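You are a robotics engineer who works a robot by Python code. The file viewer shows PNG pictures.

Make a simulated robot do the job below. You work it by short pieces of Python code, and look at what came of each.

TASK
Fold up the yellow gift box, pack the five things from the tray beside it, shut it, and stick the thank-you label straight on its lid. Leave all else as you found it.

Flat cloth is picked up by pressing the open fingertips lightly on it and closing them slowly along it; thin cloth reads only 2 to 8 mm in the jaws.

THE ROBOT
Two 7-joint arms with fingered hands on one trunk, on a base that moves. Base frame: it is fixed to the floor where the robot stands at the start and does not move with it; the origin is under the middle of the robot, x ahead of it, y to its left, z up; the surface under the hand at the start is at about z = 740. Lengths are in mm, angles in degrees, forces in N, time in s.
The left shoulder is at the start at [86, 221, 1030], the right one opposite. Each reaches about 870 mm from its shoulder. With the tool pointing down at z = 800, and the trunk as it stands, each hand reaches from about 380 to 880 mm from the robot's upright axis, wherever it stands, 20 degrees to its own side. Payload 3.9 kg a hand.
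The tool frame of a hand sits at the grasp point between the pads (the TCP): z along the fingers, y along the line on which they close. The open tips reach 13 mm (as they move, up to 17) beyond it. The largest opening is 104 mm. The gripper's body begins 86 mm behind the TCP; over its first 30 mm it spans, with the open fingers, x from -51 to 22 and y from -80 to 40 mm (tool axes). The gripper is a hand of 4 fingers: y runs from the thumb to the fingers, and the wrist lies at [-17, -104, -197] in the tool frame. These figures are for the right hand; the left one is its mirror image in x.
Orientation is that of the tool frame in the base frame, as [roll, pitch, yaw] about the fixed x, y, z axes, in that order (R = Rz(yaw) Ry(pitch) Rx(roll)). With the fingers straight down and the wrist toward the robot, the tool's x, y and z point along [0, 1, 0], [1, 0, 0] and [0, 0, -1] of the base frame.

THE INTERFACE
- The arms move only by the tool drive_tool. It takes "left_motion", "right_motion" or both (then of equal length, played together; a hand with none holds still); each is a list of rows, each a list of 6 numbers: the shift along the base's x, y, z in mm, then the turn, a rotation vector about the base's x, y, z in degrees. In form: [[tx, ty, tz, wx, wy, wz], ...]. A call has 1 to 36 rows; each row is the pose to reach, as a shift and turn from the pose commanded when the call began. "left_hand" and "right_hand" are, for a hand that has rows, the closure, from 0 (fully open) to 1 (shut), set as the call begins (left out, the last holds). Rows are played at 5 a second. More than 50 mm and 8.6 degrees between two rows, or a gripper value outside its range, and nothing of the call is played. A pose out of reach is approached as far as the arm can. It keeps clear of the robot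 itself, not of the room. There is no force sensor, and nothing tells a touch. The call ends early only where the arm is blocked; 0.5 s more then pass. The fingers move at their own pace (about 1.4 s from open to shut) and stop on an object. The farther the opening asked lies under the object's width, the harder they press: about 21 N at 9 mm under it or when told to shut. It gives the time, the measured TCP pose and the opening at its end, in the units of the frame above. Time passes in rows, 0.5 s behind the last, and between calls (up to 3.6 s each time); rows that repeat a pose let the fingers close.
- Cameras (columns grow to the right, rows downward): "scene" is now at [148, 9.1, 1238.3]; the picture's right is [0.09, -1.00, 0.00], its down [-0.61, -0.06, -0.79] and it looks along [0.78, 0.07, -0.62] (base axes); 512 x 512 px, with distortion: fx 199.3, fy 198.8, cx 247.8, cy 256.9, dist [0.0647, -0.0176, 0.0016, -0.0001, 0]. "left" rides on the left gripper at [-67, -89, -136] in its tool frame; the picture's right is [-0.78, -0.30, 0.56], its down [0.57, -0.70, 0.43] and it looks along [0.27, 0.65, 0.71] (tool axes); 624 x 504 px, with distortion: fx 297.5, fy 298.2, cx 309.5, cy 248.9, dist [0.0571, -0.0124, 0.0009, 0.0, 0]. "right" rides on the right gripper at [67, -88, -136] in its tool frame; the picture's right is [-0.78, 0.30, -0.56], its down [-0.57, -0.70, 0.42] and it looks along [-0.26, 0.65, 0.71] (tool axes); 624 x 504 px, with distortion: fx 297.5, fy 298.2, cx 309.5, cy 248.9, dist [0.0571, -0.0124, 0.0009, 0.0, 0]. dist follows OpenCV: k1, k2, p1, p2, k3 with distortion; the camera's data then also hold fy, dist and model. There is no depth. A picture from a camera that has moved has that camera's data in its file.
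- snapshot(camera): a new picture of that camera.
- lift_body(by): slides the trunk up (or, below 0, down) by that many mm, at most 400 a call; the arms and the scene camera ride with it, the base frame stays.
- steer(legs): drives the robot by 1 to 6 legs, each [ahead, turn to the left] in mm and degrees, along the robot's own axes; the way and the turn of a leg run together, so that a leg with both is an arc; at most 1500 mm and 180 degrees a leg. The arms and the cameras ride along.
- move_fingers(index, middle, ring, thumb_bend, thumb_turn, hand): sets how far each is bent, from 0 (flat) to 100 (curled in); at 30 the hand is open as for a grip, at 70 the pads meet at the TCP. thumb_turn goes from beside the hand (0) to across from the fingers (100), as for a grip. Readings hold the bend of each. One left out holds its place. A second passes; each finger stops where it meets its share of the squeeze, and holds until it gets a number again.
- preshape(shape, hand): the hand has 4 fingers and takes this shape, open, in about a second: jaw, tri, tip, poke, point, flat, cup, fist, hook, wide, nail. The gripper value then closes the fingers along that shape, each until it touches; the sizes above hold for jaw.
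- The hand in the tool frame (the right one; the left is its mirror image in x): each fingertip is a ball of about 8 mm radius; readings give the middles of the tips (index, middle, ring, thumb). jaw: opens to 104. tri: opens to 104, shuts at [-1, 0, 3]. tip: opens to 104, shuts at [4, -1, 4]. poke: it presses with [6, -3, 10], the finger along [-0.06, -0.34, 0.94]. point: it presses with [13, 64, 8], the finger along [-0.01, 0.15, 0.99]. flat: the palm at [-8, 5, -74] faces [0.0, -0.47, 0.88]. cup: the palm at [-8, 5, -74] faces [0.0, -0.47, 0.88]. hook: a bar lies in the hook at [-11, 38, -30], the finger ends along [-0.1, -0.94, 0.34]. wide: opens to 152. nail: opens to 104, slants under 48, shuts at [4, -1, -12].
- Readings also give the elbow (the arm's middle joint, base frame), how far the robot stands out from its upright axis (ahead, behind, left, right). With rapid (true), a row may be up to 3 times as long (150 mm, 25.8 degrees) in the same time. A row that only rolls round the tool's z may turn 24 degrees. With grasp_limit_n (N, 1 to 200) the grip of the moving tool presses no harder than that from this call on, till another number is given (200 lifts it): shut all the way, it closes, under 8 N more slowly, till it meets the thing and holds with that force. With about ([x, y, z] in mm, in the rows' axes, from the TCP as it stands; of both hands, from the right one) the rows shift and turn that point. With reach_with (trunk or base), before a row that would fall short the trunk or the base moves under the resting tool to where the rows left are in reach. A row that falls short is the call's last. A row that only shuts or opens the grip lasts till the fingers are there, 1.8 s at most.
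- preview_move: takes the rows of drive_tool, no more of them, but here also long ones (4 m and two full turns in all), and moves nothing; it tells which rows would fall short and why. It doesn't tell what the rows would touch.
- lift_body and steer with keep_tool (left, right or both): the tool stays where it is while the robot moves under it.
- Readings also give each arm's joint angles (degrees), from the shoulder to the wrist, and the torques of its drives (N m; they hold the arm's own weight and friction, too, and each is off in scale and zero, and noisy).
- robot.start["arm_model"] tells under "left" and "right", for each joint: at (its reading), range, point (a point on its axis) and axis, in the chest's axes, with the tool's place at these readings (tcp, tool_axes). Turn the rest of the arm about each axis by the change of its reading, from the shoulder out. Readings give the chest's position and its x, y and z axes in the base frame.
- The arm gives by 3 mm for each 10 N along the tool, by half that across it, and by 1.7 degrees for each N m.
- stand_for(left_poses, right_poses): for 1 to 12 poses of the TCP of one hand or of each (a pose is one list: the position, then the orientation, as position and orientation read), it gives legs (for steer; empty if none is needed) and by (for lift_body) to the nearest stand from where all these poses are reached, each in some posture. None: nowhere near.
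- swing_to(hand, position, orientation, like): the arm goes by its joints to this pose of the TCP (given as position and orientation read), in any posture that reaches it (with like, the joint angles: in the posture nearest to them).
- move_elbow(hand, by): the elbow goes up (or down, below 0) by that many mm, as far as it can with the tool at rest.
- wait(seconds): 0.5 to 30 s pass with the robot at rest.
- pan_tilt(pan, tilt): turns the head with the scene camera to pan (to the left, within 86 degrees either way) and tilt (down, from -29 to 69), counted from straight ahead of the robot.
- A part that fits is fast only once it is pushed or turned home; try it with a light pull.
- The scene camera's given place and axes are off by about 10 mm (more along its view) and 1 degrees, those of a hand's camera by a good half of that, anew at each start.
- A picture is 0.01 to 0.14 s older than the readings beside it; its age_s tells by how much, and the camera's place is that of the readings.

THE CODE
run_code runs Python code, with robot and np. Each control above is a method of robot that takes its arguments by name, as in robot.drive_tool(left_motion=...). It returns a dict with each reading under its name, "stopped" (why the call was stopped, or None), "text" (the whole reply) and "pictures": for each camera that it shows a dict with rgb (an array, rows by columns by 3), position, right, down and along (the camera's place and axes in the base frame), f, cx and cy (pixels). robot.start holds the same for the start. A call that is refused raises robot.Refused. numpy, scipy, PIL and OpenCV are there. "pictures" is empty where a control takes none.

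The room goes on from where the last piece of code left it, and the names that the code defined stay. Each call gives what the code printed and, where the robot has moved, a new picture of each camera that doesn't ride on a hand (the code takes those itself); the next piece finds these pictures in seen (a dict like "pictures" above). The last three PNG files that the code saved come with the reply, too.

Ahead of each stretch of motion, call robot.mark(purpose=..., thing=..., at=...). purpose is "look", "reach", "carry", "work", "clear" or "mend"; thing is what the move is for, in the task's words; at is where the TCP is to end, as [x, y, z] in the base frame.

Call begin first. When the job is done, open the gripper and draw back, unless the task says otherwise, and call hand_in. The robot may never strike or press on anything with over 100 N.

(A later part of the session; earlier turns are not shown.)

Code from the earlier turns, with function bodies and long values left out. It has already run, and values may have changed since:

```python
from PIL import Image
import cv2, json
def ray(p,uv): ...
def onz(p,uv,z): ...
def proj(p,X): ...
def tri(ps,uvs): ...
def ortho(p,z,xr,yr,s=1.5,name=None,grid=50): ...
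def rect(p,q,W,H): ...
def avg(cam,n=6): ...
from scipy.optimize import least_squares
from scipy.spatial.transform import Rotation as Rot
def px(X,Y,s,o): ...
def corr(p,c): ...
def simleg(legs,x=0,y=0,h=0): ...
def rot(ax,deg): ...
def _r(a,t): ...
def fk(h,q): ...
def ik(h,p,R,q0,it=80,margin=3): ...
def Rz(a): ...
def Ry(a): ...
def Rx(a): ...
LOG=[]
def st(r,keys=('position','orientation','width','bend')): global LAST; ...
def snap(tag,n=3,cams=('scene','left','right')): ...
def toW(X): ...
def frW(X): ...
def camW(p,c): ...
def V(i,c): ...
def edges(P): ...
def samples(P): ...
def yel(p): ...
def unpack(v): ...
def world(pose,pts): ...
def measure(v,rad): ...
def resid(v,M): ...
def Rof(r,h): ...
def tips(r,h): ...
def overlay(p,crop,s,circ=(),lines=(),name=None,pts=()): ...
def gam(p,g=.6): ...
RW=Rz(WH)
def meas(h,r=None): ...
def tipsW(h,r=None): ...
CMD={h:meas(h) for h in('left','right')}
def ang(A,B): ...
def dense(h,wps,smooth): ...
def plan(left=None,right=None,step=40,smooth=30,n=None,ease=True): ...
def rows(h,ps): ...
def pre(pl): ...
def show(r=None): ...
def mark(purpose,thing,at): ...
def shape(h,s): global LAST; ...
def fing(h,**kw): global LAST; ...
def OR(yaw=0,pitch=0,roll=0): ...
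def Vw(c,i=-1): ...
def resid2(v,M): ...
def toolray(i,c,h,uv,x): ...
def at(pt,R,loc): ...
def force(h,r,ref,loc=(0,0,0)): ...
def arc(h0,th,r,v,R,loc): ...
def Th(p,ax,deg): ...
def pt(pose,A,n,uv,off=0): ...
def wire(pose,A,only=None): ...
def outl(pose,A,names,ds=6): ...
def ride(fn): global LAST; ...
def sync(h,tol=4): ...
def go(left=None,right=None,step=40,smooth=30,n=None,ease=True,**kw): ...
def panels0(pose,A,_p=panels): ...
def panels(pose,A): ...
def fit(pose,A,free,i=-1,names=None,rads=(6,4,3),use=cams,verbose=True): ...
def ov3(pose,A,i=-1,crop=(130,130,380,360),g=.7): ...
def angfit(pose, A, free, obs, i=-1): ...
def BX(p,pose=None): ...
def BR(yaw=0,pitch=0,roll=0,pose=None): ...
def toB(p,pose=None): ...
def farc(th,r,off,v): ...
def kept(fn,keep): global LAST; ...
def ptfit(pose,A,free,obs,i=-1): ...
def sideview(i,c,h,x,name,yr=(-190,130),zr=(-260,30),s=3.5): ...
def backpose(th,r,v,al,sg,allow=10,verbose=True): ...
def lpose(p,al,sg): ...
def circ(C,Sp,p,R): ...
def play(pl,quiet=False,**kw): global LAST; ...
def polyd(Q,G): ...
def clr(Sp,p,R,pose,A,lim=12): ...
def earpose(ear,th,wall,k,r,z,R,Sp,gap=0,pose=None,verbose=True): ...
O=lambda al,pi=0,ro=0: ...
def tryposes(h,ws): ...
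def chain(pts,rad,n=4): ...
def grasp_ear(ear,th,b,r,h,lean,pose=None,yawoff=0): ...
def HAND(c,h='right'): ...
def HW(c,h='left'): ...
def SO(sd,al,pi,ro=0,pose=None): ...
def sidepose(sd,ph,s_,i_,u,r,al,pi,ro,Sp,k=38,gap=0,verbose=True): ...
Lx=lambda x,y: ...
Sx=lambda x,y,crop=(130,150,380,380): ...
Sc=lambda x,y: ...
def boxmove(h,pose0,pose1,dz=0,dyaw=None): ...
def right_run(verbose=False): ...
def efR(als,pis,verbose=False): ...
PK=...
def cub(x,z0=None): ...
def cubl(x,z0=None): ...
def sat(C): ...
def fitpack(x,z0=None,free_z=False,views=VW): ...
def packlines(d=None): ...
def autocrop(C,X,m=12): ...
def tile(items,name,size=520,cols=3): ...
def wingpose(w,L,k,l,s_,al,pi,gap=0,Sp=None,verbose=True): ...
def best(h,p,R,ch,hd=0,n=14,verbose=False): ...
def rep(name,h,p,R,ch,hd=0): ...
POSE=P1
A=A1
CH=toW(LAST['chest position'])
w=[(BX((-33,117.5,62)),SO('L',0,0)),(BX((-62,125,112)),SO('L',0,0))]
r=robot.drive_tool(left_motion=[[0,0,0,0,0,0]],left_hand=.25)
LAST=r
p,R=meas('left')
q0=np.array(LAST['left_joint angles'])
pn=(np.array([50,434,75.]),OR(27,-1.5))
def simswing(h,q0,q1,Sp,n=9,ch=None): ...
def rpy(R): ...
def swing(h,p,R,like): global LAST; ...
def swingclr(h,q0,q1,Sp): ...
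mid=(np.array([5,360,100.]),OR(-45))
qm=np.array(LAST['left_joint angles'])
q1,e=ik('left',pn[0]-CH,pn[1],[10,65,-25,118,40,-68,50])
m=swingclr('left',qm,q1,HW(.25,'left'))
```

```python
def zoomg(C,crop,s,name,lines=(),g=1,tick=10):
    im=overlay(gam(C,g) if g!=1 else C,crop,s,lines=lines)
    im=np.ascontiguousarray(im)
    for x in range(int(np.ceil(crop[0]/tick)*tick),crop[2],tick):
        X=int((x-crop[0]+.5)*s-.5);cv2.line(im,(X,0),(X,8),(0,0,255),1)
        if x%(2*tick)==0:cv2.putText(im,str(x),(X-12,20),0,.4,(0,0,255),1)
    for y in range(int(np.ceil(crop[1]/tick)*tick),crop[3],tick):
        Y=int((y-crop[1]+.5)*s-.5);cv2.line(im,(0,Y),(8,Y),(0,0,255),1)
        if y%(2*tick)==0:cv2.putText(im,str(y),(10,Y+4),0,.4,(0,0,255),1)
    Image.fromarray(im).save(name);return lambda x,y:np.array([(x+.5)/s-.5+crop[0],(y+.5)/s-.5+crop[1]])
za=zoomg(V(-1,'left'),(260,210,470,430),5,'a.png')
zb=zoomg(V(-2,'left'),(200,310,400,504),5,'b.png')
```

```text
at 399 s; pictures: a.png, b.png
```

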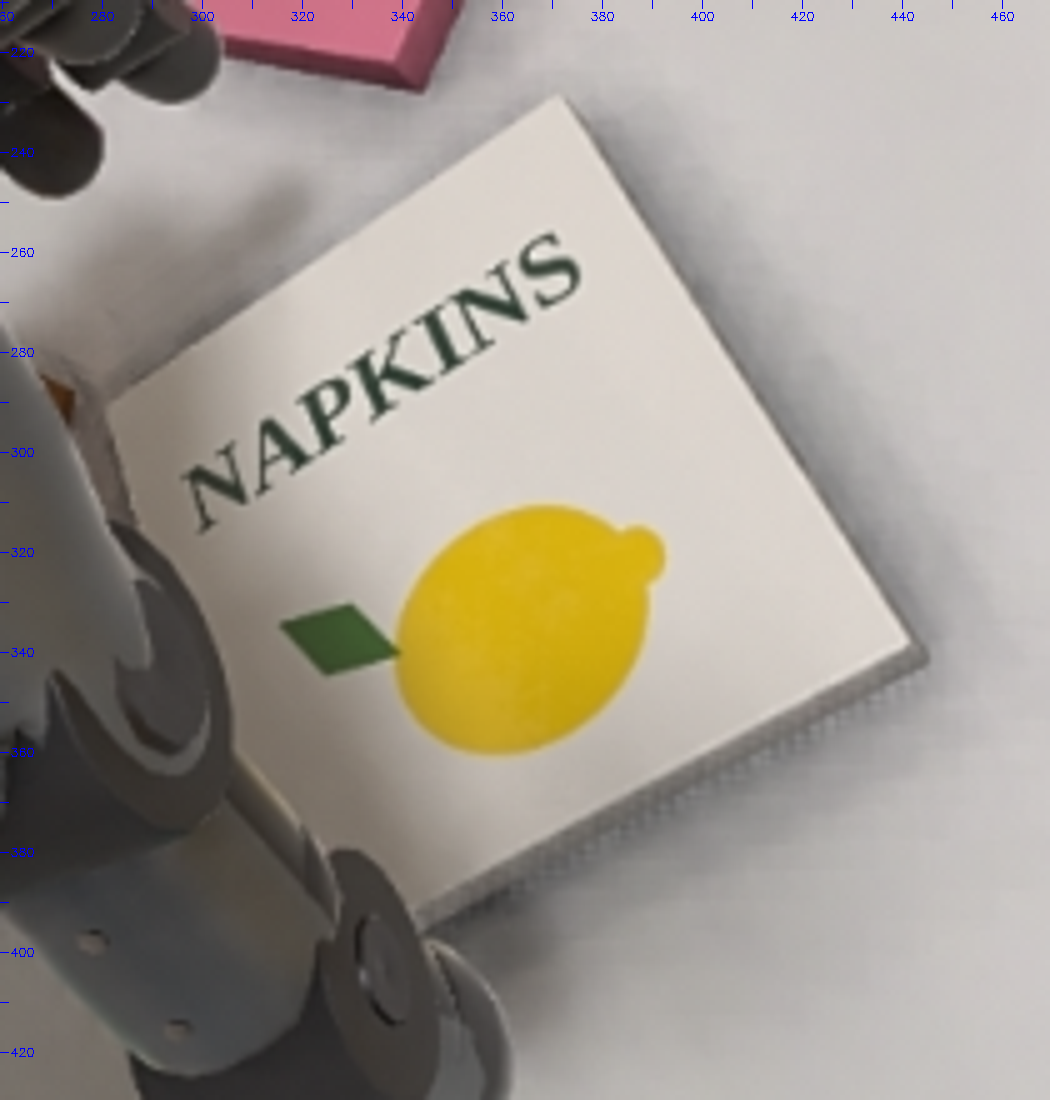

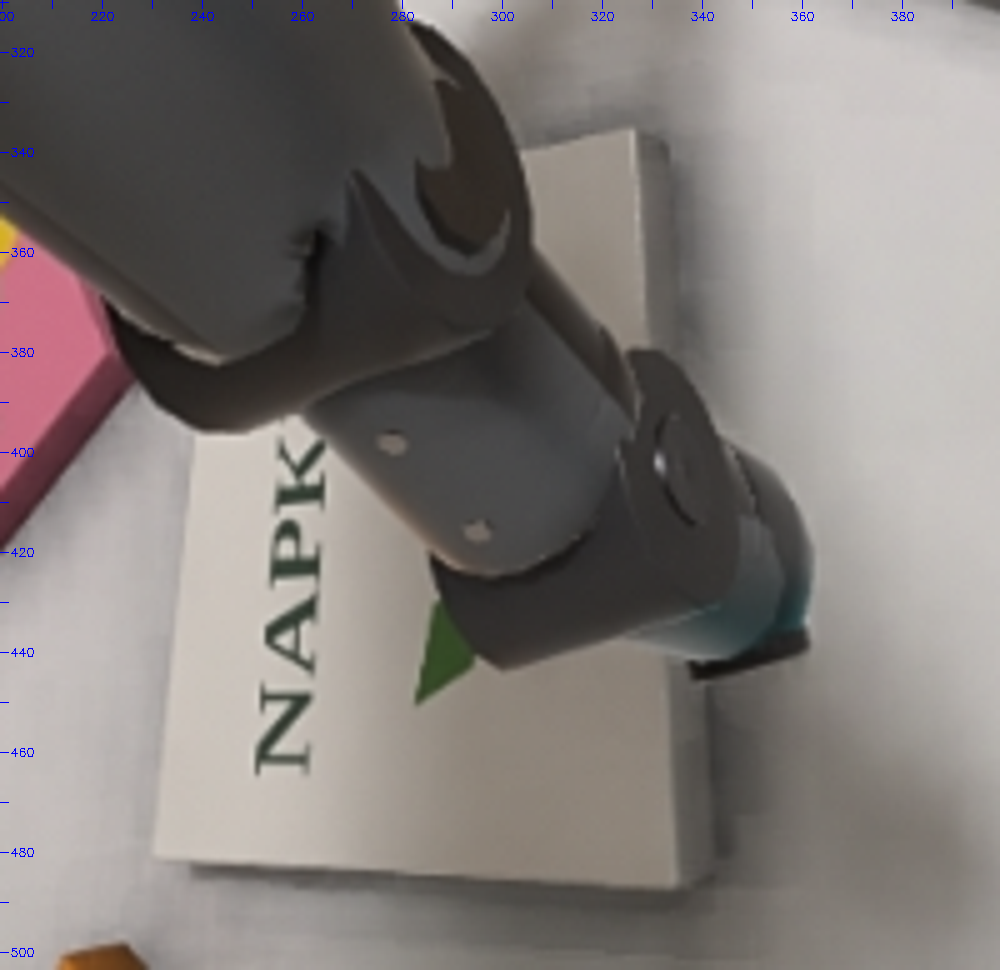

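```python
Ca,Cb=V(-1,'left'),V(-2,'left')
# cub index: 0(-,-) 1(+,-) 2(+,+) 3(-,+) bottom ; 4..7 top
def fitc(x,obs,zfix=None):
    def f(y):
        c=cub(y[:6],y[6]);return np.r_[np.concatenate([proj(C,c[k])[0]-q for C,k,q in obs]),(y-x)/30,[] if zfix is None else [(y[6]-zfix)*3]]
    x=np.array(x,float);s=least_squares(f,x);print(s.x.round(1),s.fun[:2*len(obs)].round(1));return s.x
obs=[(Ca,5,za(561,94)),(Ca,4,za(911,641)),(Ca,0,za(931,660)),(Ca,6,za(105,405)),(Cb,4,zb(634,129)),(Cb,0,zb(668,148)),(Cb,6,zb(152,856)),(Cb,7,zb(679,888)),(Cb,3,zb(716,876))]
xn=fitc(PK['napkins_z'],obs)
print(tri([Ca,Cb],[za(280,624),zb(415,704)]),tri([Ca,Cb],[za(105,405),zb(152,856)]),tri([Ca,Cb],[za(911,641),zb(634,129)]))
xn2=fitc(PK['napkins_z'],obs,3.8)
```

```text
[ 61.9 437.5  26.5  99.8 100.3  11.3   1.4] [-0.2 -0.5 -1.  -0.1 -0.7 -0.3  0.3  0.1  1.  -0.5  0.8 -1.4  0.4 -0.2 -0.4 -0.1  0.4  0.4]
(array([ 43.6, 462.3,  13.7]), [0.4, 0.4]) (array([ 84.2, 504.8,  13. ]), [0.0, 0.0]) (array([ 39.9, 370.5,  12.7]), [0.7, 0.7])
[ 61.3 437.2  26.6  99.7 100.1  10.    3.7] [-0.5 -0.3 -0.9  0.5 -1.  -0.1 -0.1  0.4  1.  -0.9  0.1 -2.1  0.2 -0.2 -0.2 -0.3 -0.3  0.4]
at 399 s; pictures: none, as the robot has not moved
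```

```python
PK['napkins_z']=np.r_[(xn[:5]+xn2[:5])/2,10.5,2.5]
def gpose(x,z,yaw=None,pi=-1.3,dx=5,dy=0):
    R=OR(x[2] if yaw is None else yaw,pi);return (np.array([x[0],x[1],z])-R[:,0]*dx+R[:,1]*dy,R)
g=gpose(PK['napkins_z'],13.8)
REF=LAST
mark('reach','napkins',g[0])
go(left=[(g[0]+[0,0,25],g[1]),g],step=20,smooth=10)
print(force('left',LAST,REF))
snap('napk_down',2,cams=('left',))
overlay(V(-1,'left'),(150,130,520,504),3,lines=cubl(PK['napkins_z'][:6],2.5),name='a.png')
```

```text
t=400.7 stop=None
 left: p=[ 63.2 431.8  14.9] err=[-0.6 -1.1  1.1] [-0.  -0.4 -0.1] w=114.0 bend=[28.0, 27.0, 27.0, 15.0, 97.0] elbow=[-365.  501.  252.]
    tips=[[126.1, 448.9, 13.0], [116.2, 470.3, 13.4], [104.4, 492.4, 16.1], [5.1, 402.1, 18.0]]
    q=[-7.7, 65.6, -17.1, 115.5, 24.1, -61.8, 66.6] tq=[7.92, 7.89, 8.09, 4.44, -0.73, 0.07, 0.3]
 right: p=[   7.7 -187.1  118.5] err=[ 1.9 -0.4 -0.3] [-0.1  0.  -0.1] w=152.0 bend=[14.0, 16.0, 13.0, 0.0, 96.0] elbow=[-304. -491.  416.]
    tips=[[25.2, -108.8, 146.2], [49.2, -117.6, 146.4], [73.1, -129.2, 150.5], [-25.9, -264.9, 117.8]]
    q=[36.4, 96.0, -62.8, 115.3, -40.9, 32.3, 104.8] tq=[8.72, 9.0, 8.69, 0.5, 1.02, -0.19, 0.08]
[1.5 0.5 1.2]
at 401 s; pictures: scene, a.png
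```

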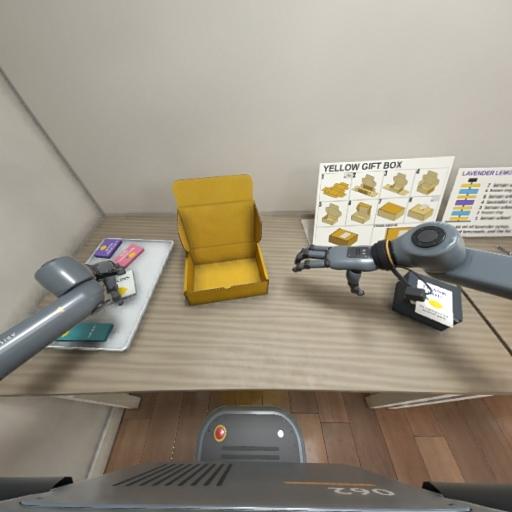

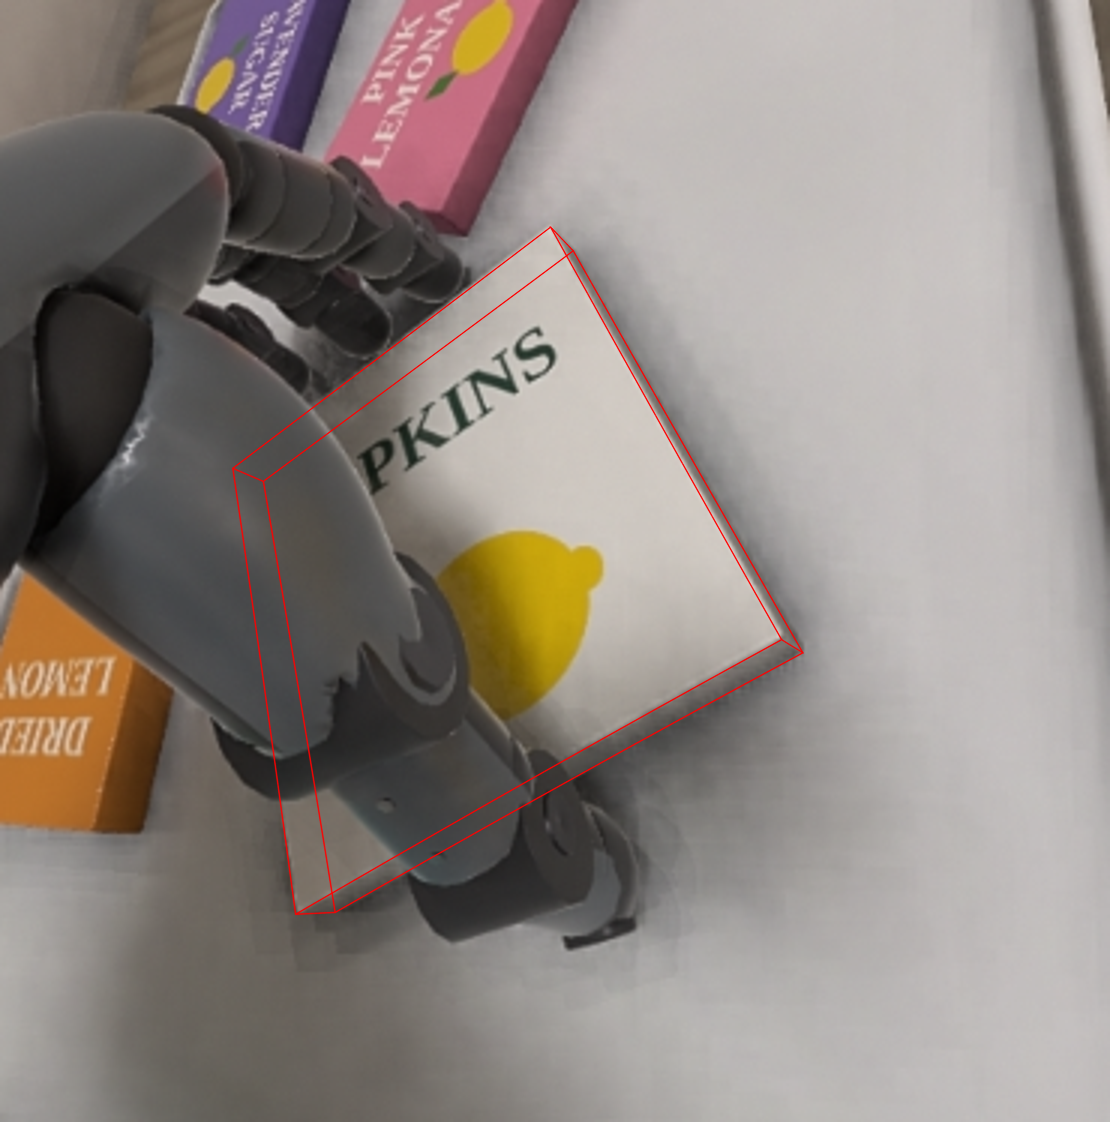

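```python
def gpose(x,z,yaw=None,pi=1.2,ro=-2,dx=5,dy=0):
    R=OR(x[2] if yaw is None else yaw,pi,ro);return (np.array([x[0],x[1],z])-R[:,0]*dx+R[:,1]*dy,R)
g=gpose(PK['napkins_z'],12.0)
go(left=[g],n=1,quiet=True);print(tipsW('left').round(1).tolist())
r=robot.drive_tool(left_motion=[[0,0,0,0,0,0]],left_hand=.6,grasp_limit_n=14);LAST=r;show();print(force('left',LAST,REF))
snap('napk_grip',2,cams=('left',))
overlay(V(-1,'left'),(150,130,520,504),3,lines=cubl(PK['napkins_z'][:6],2.5),name='a.png')
```

```text
[[125.6, 449.1, 14.0], [115.6, 470.5, 13.7], [103.7, 492.6, 15.7], [4.4, 402.3, 14.1]]
t=402.2 stop=None
 left: p=[ 66.5 432.4  15.5] err=[ 2.7 -0.4  3.3] [ 0.4 -0.2 -0.1] w=97.9 bend=[35.0, 37.0, 36.0, 35.0, 97.0] elbow=[-380.  498.  252.]
    tips=[[118.8, 444.6, 12.9], [107.8, 464.9, 12.6], [99.5, 486.8, 15.6], [10.5, 404.5, 13.8]]
    q=[-10.0, 64.7, -16.0, 115.9, 20.6, -58.9, 68.2] tq=[5.98, 6.82, 6.02, 4.99, -0.44, -0.09, 0.38]
 right: p=[   7.8 -187.1  118.4] err=[ 2.  -0.4 -0.4] [-0.1  0.  -0.1] w=152.0 bend=[14.0, 16.0, 13.0, 0.0, 96.0] elbow=[-304. -491.  416.]
    tips=[[25.3, -108.8, 146.1], [49.3, -117.6, 146.3], [73.2, -129.2, 150.4], [-25.8, -264.9, 117.7]]
    q=[36.4, 96.0, -62.8, 115.3, -41.0, 32.3, 104.8] tq=[8.93, 8.75, 8.52, 0.49, 1.0, -0.17, 0.09]
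[3.6 1.9 2.2]
at 402 s; pictures: scene, a.png
```

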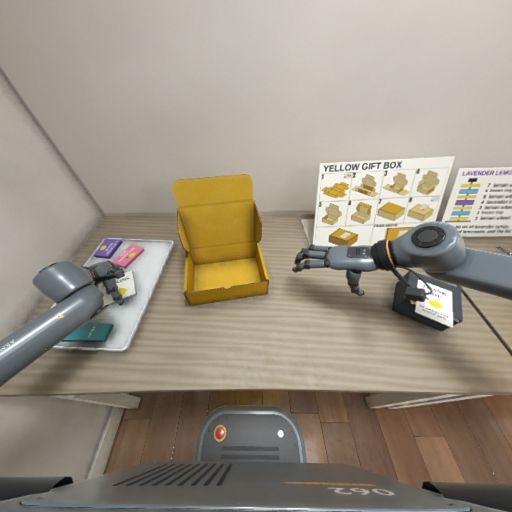

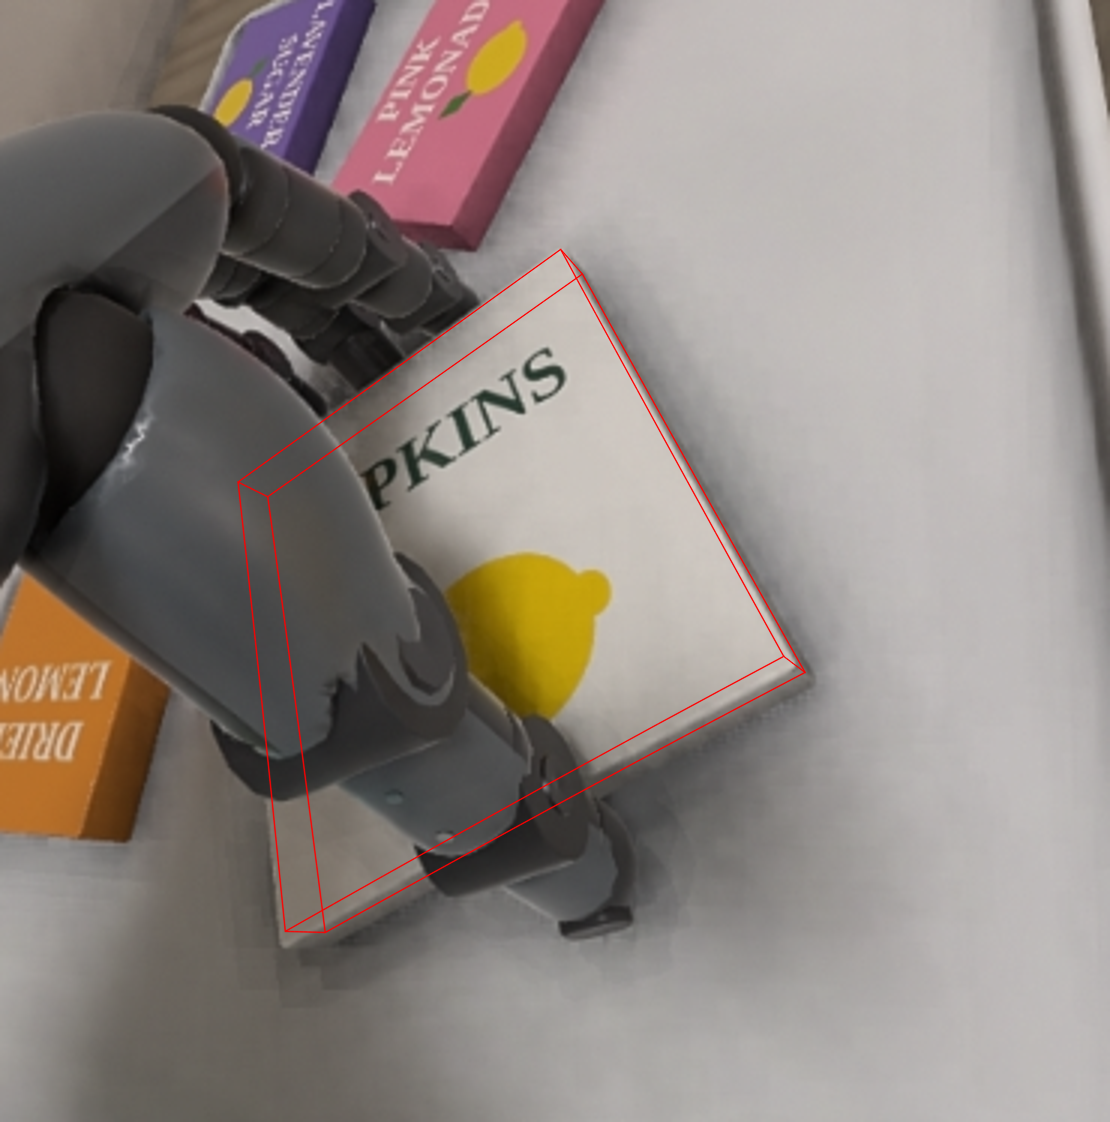

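```python
up=(g[0]+[-3,-8,45],g[1])
mark('carry','napkins',BX((-3,-36,14)))
go(left=[(g[0]+[0,0,20],g[1]),up],step=16,smooth=8)
snap('napk_up',2)
pm,Rm=meas('left')
def inhand(x,g_,pose):
    return [ (np.array(l)-g_[0])@g_[1]@pose[1].T+pose[0] for l in cubl(x[:6],x[6])]
G0=meas('left',LOG[-2]['r'])
overlay(V(-1,'left'),(150,130,520,504),3,lines=inhand(PK['napkins_z'],G0,(pm,Rm)),name='a.png')
overlay(V(-1,'right'),(100,0,400,300),3,lines=inhand(PK['napkins_z'],G0,(pm,Rm)),name='b.png')
```

```text
t=403.5 stop=None
 left: p=[ 60.1 424.3  57. ] err=[-0.8 -0.6 -0.2] [-0.  -0.1 -0.1] w=87.8 bend=[37.0, 36.0, 36.0, 35.0, 98.0] elbow=[-379.  506.  267.]
    tips=[[110.8, 436.3, 53.8], [102.1, 457.8, 55.0], [91.9, 477.9, 56.9], [6.5, 397.7, 54.5]]
    q=[-11.7, 67.8, -10.7, 122.0, 25.5, -63.4, 68.0] tq=[9.81, 7.7, 8.56, 4.98, -0.92, 0.38, 0.29]
 right: p=[   7.9 -186.9  118.4] err=[ 2.1 -0.2 -0.4] [-0.1  0.  -0.1] w=152.0 bend=[14.0, 16.0, 13.0, 0.0, 96.0] elbow=[-304. -491.  416.]
    tips=[[25.4, -108.6, 146.1], [49.4, -117.4, 146.3], [73.3, -129.0, 150.4], [-25.6, -264.8, 117.7]]
    q=[36.5, 96.0, -62.8, 115.3, -40.9, 32.3, 104.8] tq=[8.75, 9.06, 8.64, 0.29, 1.03, -0.24, 0.03]
at 404 s; pictures: scene, a.png, b.png
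```

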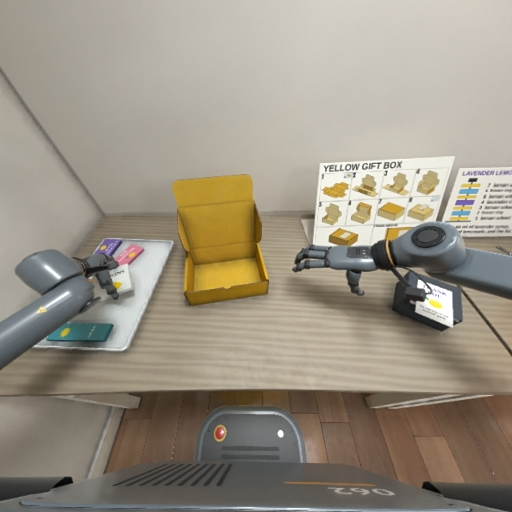

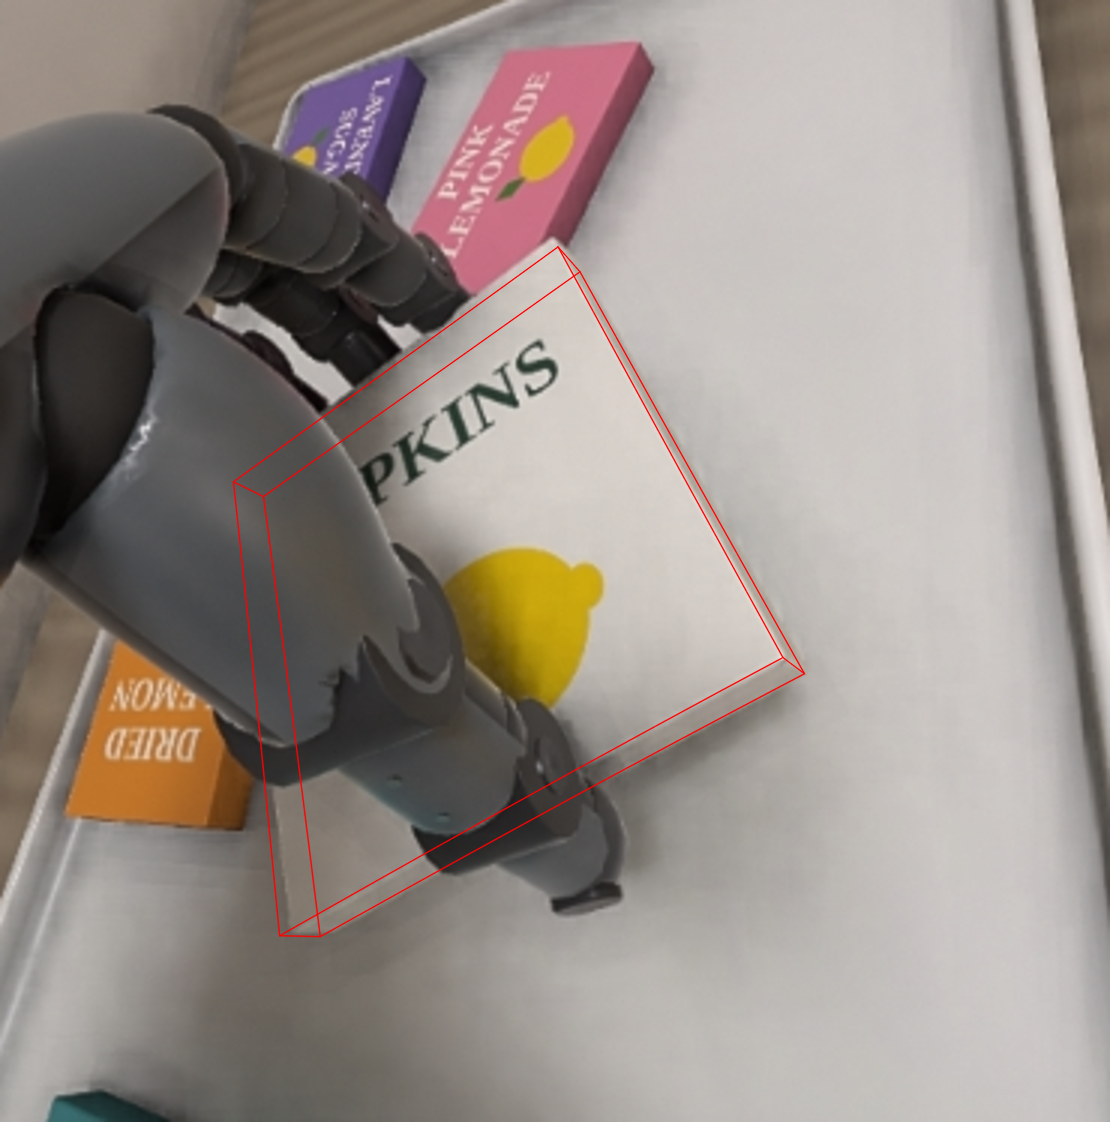

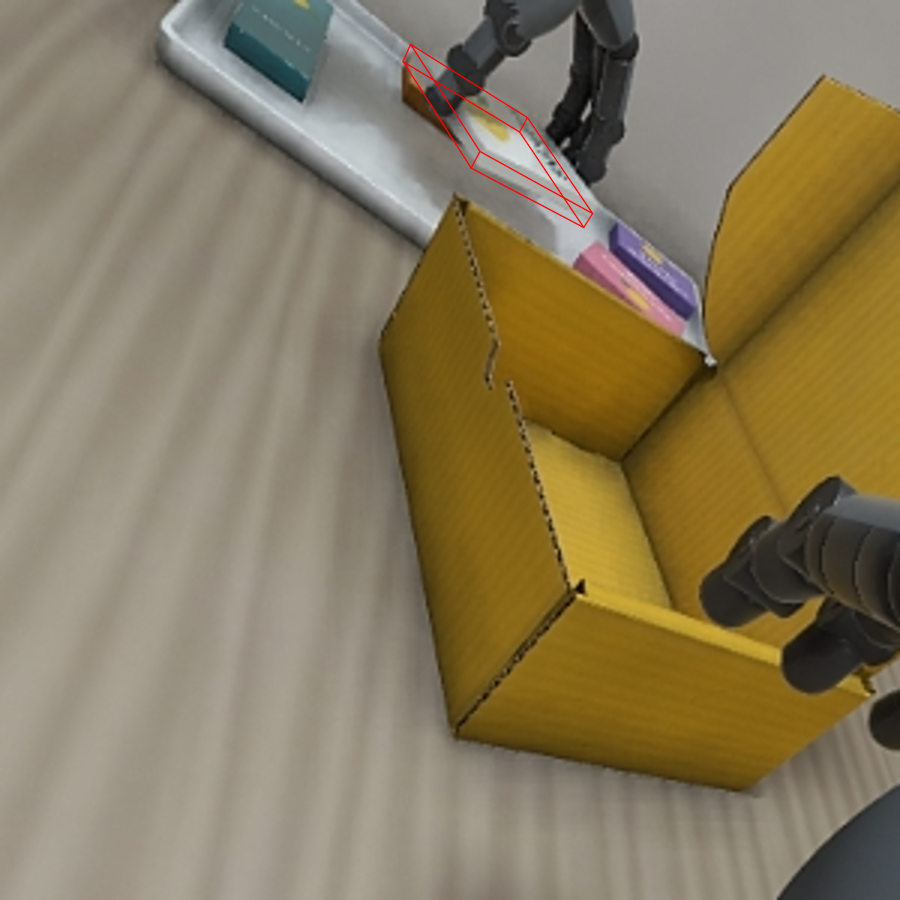

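```python
POSE,A=fit(POSE,A,['u','v','yaw','L','wL','wR'],rads=(5,4,3),use=('scene','right'))
def packsph(x,G):
    c=cub(x[:6],x[6]);pts=[]
    for a,b in((0,1),(1,2),(2,3),(3,0),(4,5),(5,6),(6,7),(7,4)):
        pts+=list(np.linspace(c[a],c[b],6))
    P_=(np.array(pts)-G[0])@G[1];return np.c_[P_,np.zeros(len(P_))]
def pathclr(pl,Sp,pose=None,a=None,lim=30,skip=('base','table')):
    out={}
    for i,(p,R) in enumerate(pl):
        for n,(k,d) in clr(Sp,p,R,pose or POSE,a or A,lim).items():
            if n not in skip and(n not in out or d<out[n][0]):out[n]=(d,k,i)
    return out
def carrypath(tb,z,yaw=0,zc=112,uc=-80,pi=1.2,ro=-2):
    R=BR(yaw,pi,ro)
    return [(BX((uc,185,zc)),BR(yaw+4,pi,ro)),(BX((uc,70,zc+2)),R),(BX((tb[0]-12,tb[1]+6,zc)),R),(BX((tb[0],tb[1],75)),R),(BX((tb[0],tb[1],z)),R)]
Sp=np.r_[HAND(.06,'left'),packsph(PK['napkins_z'],G0)]
wp=carrypath((-4,-38),13)
pl=plan(left=wp,step=38,smooth=30);print(len(pl['left']),pathclr(pl['left'],Sp),pre(pl)[:200])
print(clr(HW(.27,'left'),*wp[-1],POSE,A,lim=20))
```

```text
{'u': 97.2, 'v': 86.9, 'yaw': 9.0, 'L': -2.8, 'wL': 91.4, 'wR': 86.6} {'scene': 369, 'right': 241} med 0.2
17 {'F': (11.0, 51, 13), 'oL': (14.9, 70, 6), 'sL': (14.1, 70, 6), 'iL': (15.8, 74, 8), 'eFL': (19.2, 68, 6), 'wL': (26.9, 31, 9), 'B': (12.9, 21, 16), 'L': (16.6, 20, 14)} every row is in reach
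left fingertips at the last pose, as now bent (base frame): [[639.0, 317.0, 751.0], [634.0, 340.0, 751.0], [627.0, 362.0, 754.0], [529.0, 297.0, 752.0]]
{'base': (51, 2.9), 'F': (51, 4.4), 'B': (21, 8.3), 'table': (51, 4.5)}
at 404 s; pictures: scene
```

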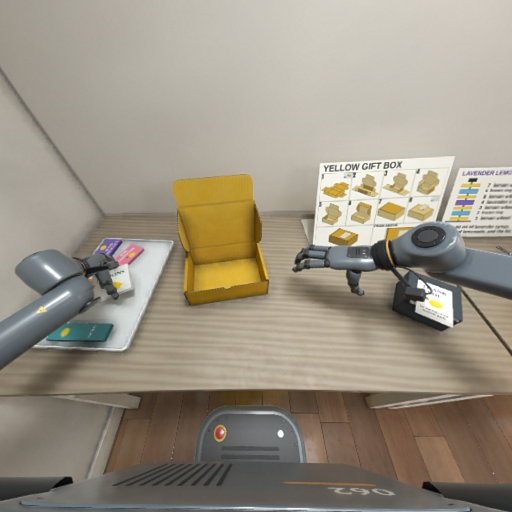

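```python
wp=carrypath((-3,-38),13.2)
REF=LAST
mark('carry','napkins',wp[-1][0])
go(left=wp,step=36,smooth=30)
snap('napk_in',2)
L=wire(POSE,A)+inhand(PK['napkins_z'],G0,meas('left'))
overlay(V(-1,'left'),(0,0,624,504),1.8,lines=L,name='a.png')
overlay(V(-1,'right'),(100,0,450,300),3,lines=L,name='b.png')
```

```text
t=408.0 stop=None
 left: p=[100.6  49.   14. ] err=[0.4 0.1 0.8] [-0.  0. -0.] w=96.1 bend=[37.0, 36.0, 37.0, 35.0, 98.0] elbow=[-253.  278.  117.]
    tips=[[152.7, 46.1, 12.4], [150.7, 68.3, 11.9], [145.6, 90.1, 13.7], [41.4, 39.7, 11.6]]
    q=[17.0, 13.3, -43.9, 103.3, -10.4, -83.9, 60.1] tq=[13.26, -0.55, 2.54, 8.81, -0.9, 0.34, 0.33]
 right: p=[   7.9 -187.   118.4] err=[ 2.1 -0.3 -0.4] [-0.1  0.  -0.1] w=152.0 bend=[14.0, 16.0, 13.0, 0.0, 96.0] elbow=[-304. -491.  416.]
    tips=[[25.4, -108.7, 146.1], [49.4, -117.5, 146.3], [73.3, -129.1, 150.4], [-25.6, -264.9, 117.7]]
    q=[36.5, 96.1, -62.8, 115.3, -40.9, 32.3, 104.8] tq=[8.84, 8.45, 8.73, 0.18, 0.97, -0.19, 0.07]
at 408 s; pictures: scene, a.png, b.png
```

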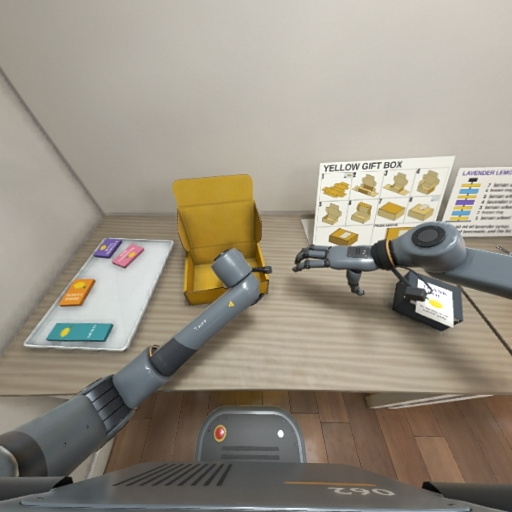

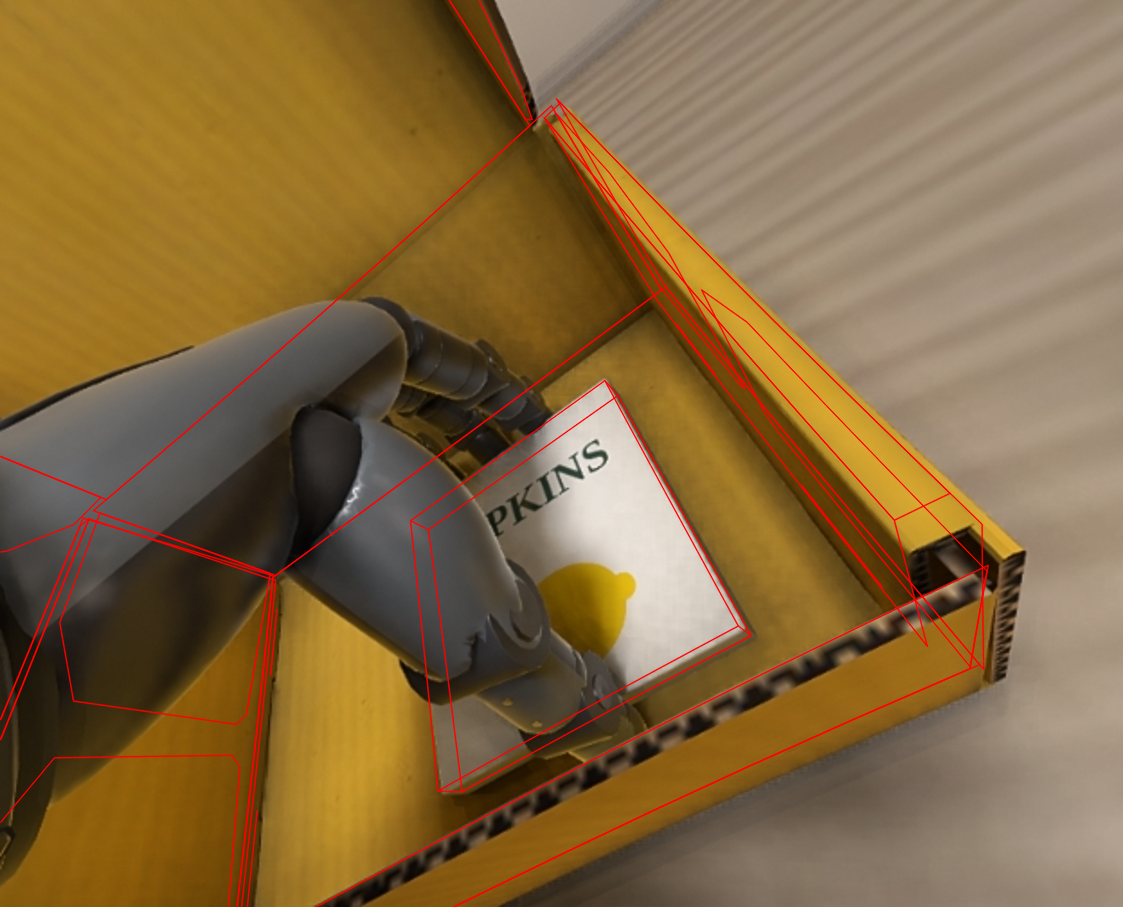

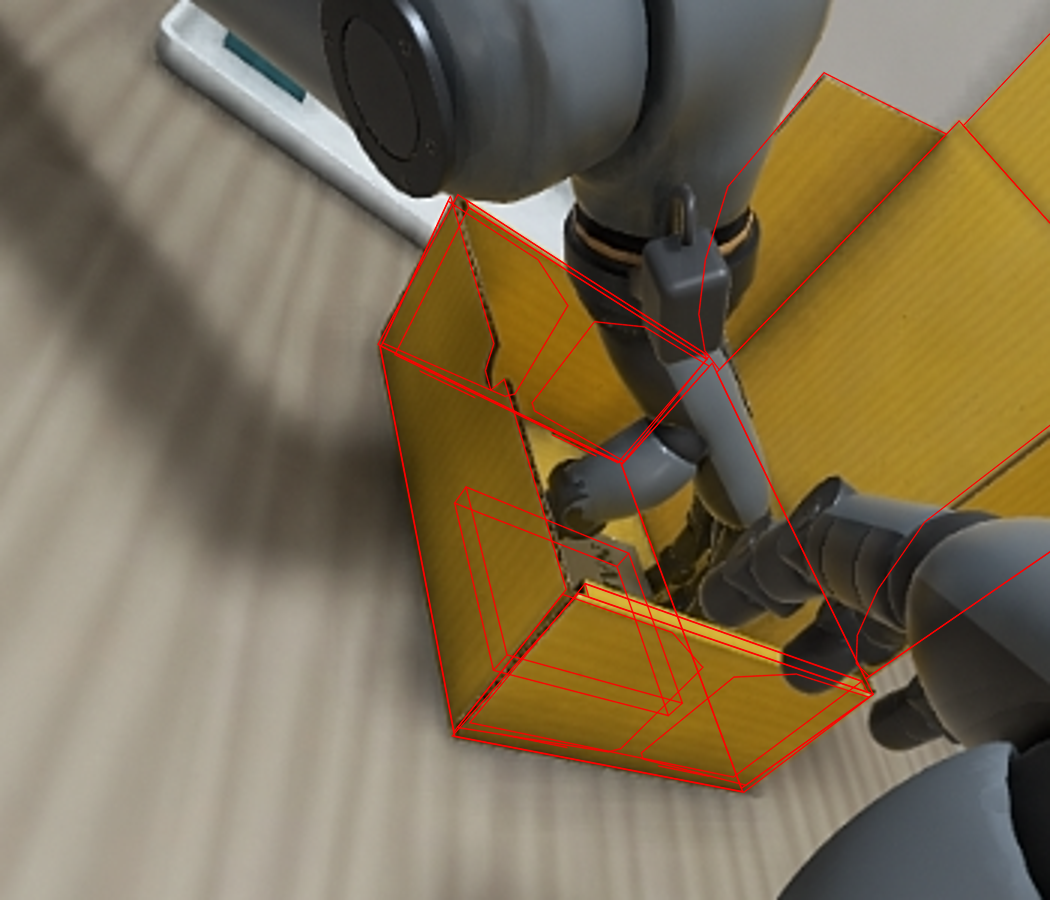

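```python
print([(i,l['tag']) for i,l in enumerate(LOG)][-8:])
IX={l['tag']:i for i,l in enumerate(LOG)}
L_=sum([cubl(PK[n+'_z'][:6],PK[n+'_z'][6]) for n in('straws','orange','pink','purple')],[])
za=zoomg(V(IX['napk_up'],'left'),(130,290,260,430),7,'a.png',lines=L_)
zb=zoomg(V(IX['napk_in'],'scene'),(20,230,180,360),7,'b.png',lines=L_)
zc=zoomg(V(IX['napk_above'],'left'),(225,120,395,240),7,'c.png')
```

```text
[(86, 'squared'), (87, 'fwd'), (88, 'mid'), (89, 'napk_above'), (90, 'napk_down'), (91, 'napk_grip'), (92, 'napk_up'), (93, 'napk_in')]
at 408 s; pictures: a.png, b.png, c.png
```

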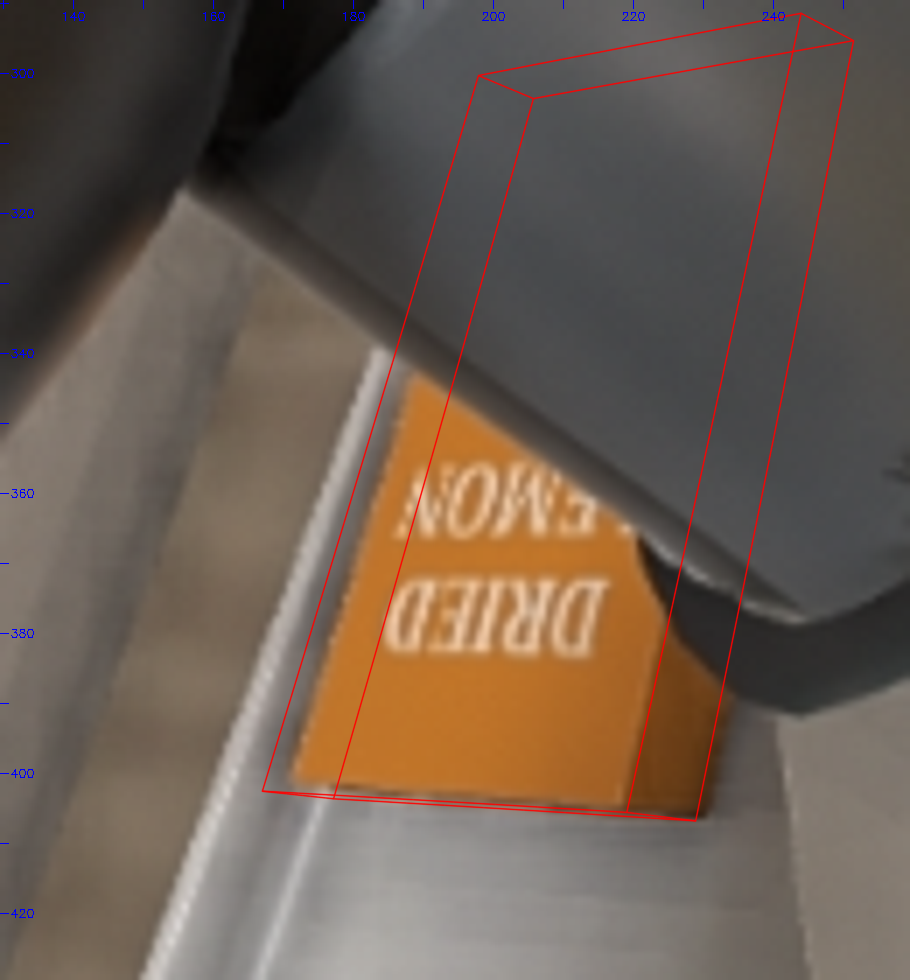

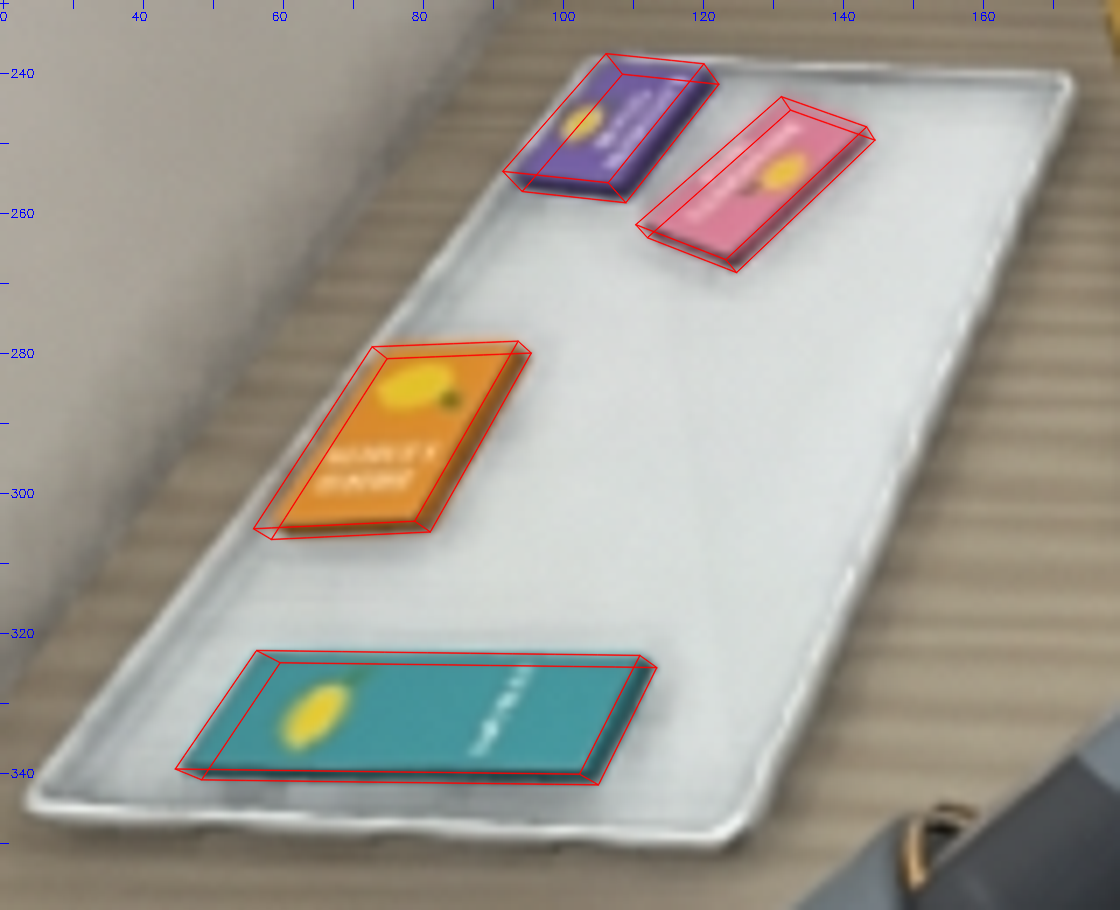

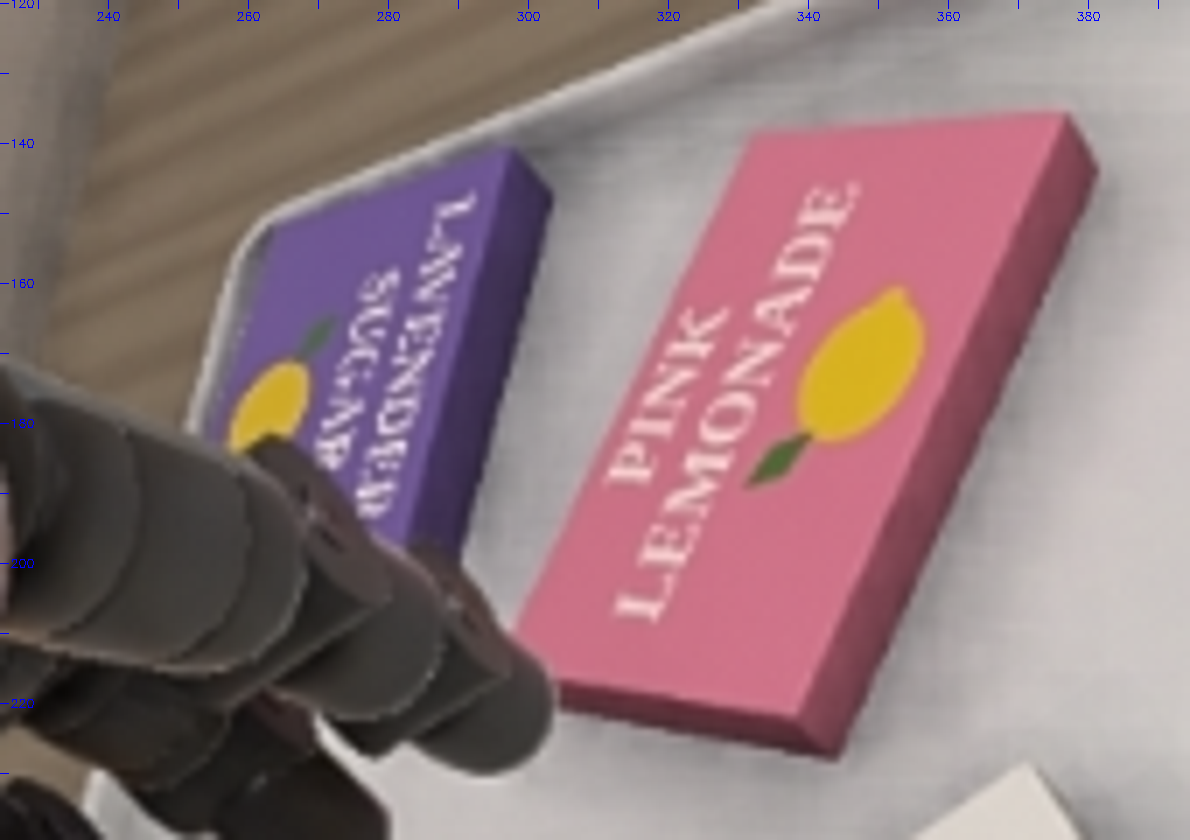

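```python
Cm=V(IX['mid'],'left')
zd=zoomg(Cm,(90,340,250,504),6.5,'a.png',g=.8)
ze=zoomg(V(IX['napk_up'],'left'),(225,125,395,250),7,'b.png')
def tW(n,X):pass
ims=[ortho(V(IX['mid'],'left'),15,(120,320),(400,620),2.5,grid=20),ortho(V(IX['napk_above'],'left'),15,(120,320),(400,620),2.5,grid=20)]
Image.fromarray(np.hstack(ims)).save('c.png')
```

```text
at 408 s; pictures: a.png, b.png, c.png
```

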